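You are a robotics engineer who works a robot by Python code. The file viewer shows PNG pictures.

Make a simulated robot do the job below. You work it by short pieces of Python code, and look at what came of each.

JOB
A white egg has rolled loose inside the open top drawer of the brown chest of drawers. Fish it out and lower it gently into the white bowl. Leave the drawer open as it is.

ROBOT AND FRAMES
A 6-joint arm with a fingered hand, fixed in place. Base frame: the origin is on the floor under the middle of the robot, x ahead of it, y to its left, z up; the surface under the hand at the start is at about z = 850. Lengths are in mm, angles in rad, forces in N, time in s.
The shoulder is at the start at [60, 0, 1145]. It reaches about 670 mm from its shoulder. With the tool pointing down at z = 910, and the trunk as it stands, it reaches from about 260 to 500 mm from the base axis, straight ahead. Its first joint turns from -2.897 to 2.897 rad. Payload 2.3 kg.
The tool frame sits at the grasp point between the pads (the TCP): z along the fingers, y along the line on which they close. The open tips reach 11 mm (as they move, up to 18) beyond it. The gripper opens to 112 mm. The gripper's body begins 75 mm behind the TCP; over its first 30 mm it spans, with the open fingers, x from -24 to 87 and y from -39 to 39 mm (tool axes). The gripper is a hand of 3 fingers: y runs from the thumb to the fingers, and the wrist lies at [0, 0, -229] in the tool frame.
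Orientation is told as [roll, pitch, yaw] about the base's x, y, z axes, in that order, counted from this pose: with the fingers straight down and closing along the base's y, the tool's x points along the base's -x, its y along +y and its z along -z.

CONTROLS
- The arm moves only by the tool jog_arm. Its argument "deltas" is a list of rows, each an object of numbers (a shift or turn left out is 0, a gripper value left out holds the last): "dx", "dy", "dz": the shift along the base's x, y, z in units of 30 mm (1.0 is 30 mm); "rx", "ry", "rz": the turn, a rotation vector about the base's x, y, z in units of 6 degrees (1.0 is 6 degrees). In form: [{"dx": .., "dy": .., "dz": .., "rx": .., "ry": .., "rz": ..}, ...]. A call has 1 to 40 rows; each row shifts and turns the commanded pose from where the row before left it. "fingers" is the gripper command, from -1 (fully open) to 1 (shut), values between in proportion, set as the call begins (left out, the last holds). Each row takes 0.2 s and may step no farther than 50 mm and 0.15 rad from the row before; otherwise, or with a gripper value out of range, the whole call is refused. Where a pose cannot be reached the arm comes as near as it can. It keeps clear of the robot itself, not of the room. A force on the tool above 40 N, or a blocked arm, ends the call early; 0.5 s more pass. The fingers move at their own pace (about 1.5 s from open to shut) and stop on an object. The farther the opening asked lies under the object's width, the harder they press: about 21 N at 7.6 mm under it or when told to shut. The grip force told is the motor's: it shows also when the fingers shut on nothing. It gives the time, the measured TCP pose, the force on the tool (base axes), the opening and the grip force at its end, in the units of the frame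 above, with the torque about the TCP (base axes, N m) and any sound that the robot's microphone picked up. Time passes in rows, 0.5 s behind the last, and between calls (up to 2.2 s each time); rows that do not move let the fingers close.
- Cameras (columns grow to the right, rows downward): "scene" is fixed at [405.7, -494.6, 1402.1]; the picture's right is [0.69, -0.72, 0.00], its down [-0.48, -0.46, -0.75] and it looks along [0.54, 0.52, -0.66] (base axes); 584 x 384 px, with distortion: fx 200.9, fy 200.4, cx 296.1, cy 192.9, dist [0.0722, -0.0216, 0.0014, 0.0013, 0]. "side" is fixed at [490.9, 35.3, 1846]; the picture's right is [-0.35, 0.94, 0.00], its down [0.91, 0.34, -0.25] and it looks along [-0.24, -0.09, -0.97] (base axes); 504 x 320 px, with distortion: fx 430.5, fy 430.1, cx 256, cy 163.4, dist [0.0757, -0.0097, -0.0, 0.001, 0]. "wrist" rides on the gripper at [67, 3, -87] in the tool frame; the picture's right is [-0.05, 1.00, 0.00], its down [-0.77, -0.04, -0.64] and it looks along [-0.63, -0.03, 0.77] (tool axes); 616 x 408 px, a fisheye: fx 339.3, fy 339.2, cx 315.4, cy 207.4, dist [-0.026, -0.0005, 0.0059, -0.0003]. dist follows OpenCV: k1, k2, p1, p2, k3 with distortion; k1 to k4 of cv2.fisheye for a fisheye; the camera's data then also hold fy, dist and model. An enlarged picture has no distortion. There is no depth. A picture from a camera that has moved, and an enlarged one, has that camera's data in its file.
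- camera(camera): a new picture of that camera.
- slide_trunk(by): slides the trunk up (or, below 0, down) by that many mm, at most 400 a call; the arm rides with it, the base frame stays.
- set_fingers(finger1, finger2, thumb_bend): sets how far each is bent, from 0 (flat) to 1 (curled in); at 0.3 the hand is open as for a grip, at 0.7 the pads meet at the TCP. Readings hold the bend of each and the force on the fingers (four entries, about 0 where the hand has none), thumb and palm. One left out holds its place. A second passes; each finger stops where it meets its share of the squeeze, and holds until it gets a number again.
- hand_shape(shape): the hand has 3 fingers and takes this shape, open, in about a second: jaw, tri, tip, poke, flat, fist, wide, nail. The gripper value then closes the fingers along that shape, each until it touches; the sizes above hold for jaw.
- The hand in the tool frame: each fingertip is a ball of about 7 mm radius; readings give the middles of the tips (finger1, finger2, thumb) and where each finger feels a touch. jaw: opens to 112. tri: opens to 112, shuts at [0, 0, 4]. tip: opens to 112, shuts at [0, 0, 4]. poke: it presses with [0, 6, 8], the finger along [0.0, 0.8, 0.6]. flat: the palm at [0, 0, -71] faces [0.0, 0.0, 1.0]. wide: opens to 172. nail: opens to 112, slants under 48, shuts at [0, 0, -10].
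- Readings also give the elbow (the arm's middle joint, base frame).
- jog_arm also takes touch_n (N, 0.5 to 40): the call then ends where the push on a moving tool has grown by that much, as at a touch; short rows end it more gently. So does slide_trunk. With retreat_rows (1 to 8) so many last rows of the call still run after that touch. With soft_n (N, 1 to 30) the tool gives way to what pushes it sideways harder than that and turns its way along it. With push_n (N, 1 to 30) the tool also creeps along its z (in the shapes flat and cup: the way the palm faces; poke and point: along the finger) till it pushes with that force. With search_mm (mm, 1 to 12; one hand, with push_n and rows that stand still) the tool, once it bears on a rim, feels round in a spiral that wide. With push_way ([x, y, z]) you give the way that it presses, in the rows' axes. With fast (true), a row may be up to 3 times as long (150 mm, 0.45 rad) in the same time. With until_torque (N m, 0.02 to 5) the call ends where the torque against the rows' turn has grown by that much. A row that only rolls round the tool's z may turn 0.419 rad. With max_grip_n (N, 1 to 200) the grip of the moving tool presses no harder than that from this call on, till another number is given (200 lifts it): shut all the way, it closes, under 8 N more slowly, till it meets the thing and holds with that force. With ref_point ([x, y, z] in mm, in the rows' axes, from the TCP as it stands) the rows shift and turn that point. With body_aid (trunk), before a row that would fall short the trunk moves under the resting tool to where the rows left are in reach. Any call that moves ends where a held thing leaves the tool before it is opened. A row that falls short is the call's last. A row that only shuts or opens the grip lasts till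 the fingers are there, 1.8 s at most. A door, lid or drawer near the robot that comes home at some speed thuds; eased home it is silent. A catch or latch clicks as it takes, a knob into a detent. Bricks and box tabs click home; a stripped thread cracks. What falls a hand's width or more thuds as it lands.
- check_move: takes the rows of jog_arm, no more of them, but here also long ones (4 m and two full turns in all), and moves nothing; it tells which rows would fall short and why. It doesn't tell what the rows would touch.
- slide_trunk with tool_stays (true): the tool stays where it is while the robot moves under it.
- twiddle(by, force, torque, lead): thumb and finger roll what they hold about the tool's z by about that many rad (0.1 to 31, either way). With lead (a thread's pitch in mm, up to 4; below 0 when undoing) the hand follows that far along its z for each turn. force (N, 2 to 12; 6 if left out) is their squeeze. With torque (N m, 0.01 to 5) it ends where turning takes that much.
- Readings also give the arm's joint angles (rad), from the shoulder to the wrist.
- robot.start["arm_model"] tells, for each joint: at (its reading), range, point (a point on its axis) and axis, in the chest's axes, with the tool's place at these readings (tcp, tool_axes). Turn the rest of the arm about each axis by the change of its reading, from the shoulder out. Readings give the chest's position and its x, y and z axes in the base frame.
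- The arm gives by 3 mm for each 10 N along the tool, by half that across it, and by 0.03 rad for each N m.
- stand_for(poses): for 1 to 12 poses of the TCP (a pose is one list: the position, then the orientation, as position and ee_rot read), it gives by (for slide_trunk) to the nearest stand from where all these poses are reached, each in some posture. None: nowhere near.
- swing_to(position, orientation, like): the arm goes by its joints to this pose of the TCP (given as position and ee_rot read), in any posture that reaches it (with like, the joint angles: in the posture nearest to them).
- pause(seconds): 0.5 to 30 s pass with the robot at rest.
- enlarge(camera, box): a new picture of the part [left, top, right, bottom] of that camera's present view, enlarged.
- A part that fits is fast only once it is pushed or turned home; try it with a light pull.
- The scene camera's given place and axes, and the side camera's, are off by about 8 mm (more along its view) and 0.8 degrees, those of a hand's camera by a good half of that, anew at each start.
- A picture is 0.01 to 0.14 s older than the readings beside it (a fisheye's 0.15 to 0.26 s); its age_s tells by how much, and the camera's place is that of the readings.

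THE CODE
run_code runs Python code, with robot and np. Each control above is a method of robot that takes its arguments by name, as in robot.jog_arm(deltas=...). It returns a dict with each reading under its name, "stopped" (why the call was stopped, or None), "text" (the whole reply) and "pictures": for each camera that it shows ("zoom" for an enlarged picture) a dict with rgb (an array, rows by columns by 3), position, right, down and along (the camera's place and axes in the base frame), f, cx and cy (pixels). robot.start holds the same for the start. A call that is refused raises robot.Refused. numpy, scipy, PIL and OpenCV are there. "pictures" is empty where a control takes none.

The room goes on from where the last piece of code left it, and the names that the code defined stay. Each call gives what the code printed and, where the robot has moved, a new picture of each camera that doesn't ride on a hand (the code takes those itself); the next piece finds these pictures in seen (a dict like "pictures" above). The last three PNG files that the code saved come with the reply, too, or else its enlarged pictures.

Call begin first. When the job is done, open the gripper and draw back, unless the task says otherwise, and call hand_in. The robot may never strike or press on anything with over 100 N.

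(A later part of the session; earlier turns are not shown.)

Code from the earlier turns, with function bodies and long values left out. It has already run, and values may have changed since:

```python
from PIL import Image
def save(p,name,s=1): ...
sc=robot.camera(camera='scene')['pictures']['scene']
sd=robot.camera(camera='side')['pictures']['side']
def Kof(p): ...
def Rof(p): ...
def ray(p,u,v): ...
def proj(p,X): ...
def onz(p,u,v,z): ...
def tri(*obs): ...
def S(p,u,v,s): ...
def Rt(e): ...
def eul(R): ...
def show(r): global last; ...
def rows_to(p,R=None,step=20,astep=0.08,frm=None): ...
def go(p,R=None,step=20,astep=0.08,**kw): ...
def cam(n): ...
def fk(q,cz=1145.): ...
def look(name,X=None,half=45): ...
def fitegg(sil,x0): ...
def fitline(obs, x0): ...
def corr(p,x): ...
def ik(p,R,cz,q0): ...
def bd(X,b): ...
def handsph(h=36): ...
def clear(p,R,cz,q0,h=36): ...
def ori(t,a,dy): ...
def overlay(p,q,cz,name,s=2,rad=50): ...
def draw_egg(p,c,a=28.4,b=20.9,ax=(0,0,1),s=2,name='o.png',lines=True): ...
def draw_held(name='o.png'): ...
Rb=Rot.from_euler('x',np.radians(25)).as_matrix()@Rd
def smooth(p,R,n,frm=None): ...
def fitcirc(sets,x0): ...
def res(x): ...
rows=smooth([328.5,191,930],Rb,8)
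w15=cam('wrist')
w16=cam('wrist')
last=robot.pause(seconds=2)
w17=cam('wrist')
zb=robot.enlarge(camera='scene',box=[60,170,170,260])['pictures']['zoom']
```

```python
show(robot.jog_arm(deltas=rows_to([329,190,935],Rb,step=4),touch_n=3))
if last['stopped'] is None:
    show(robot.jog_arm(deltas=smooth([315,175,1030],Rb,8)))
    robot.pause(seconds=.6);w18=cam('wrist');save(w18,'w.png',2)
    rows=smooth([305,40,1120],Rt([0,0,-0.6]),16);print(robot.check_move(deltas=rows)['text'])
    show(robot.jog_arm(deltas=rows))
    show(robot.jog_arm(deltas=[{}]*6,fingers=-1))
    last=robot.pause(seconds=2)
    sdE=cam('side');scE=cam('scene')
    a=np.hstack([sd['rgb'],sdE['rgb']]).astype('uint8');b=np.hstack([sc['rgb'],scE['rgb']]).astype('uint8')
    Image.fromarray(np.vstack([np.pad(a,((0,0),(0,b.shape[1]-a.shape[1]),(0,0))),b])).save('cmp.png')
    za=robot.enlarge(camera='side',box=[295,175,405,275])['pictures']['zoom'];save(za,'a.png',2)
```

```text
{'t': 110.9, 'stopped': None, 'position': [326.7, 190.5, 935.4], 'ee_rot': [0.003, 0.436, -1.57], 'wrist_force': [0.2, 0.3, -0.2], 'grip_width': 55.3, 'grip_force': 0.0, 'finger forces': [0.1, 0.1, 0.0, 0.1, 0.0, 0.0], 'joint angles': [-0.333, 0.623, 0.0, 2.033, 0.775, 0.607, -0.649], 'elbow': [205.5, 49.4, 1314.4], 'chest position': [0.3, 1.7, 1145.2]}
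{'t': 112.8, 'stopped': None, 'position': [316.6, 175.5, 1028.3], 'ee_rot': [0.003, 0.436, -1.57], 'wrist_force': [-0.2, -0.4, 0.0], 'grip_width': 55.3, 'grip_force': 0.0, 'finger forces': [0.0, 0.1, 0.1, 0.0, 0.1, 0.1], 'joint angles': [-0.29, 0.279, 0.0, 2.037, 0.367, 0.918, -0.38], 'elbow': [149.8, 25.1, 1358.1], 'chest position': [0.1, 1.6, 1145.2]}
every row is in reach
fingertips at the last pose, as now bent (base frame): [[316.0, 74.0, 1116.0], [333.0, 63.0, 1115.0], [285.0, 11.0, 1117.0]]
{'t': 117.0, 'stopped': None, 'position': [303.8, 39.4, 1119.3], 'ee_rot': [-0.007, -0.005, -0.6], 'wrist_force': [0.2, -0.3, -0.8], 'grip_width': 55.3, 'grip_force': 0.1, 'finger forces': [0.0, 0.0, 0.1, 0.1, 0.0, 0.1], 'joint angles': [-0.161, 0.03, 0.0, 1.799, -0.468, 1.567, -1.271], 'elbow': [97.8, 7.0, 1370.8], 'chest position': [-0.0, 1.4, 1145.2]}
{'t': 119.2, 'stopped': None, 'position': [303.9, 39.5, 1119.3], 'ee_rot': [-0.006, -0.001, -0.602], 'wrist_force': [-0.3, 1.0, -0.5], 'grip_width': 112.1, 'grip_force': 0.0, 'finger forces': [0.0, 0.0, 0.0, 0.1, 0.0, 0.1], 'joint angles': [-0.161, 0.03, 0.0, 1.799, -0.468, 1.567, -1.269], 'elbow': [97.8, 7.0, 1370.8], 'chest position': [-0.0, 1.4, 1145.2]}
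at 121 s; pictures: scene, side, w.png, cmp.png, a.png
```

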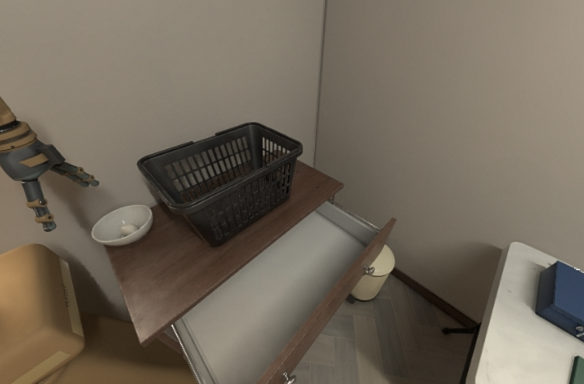

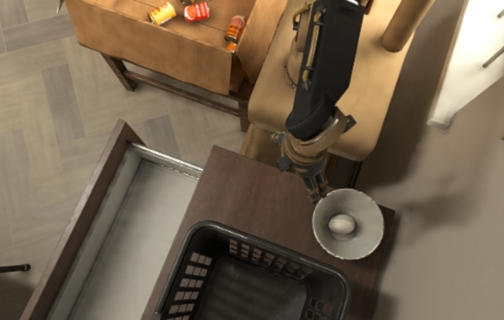

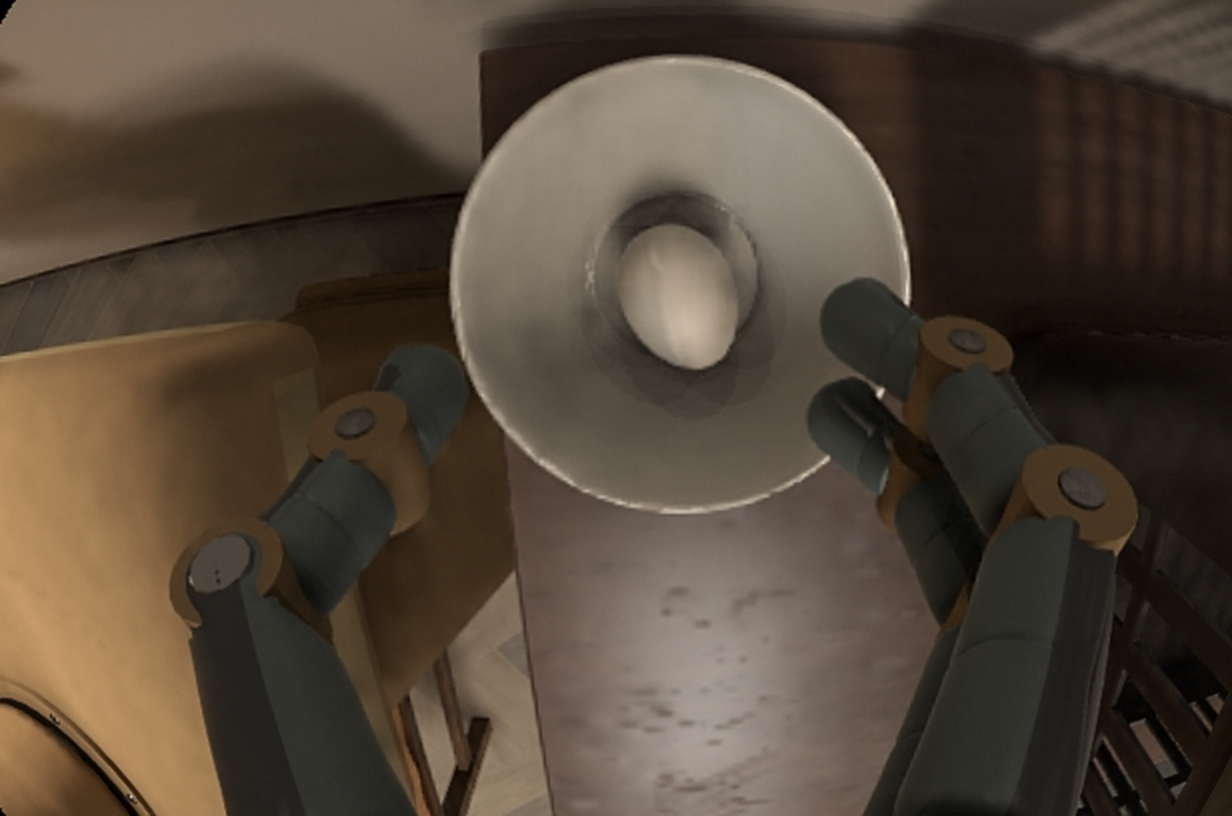

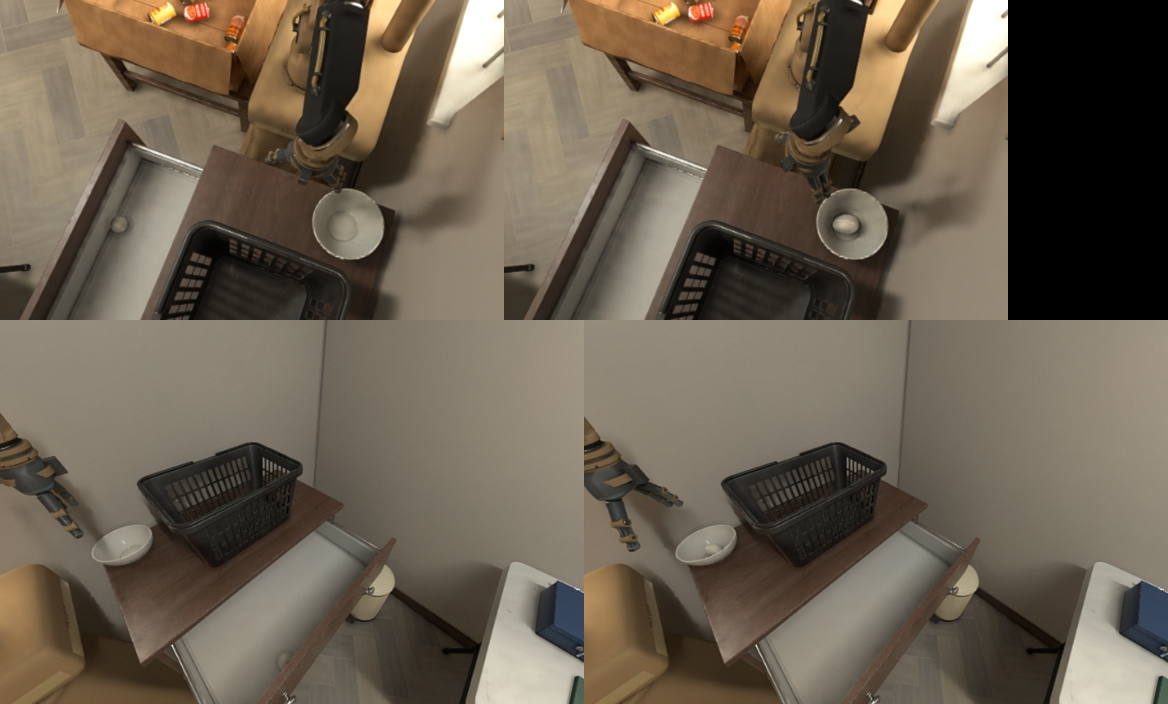

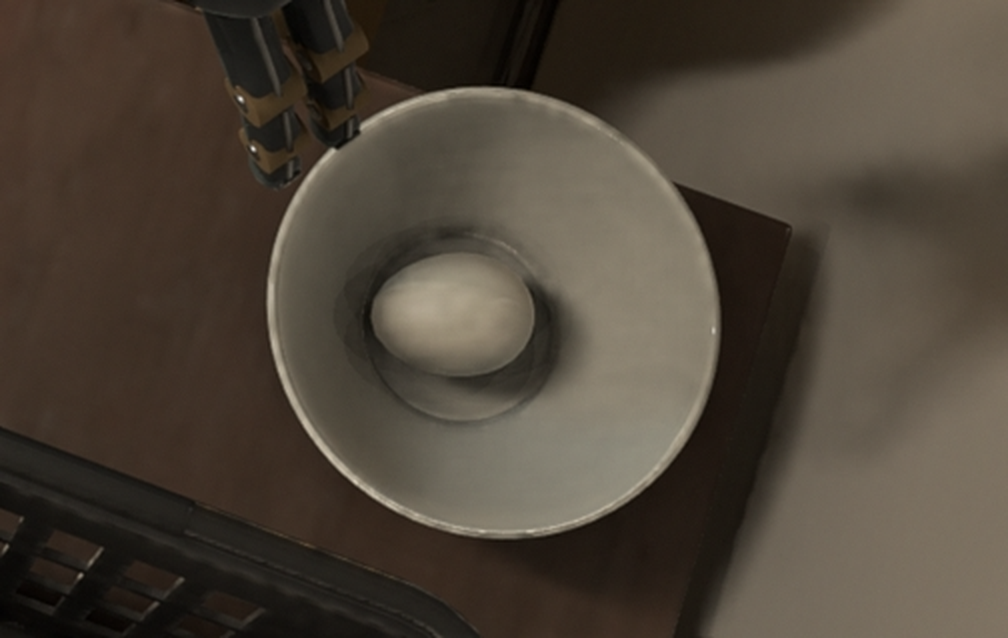

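Request:
hand_in()

```text
Handed in.
```

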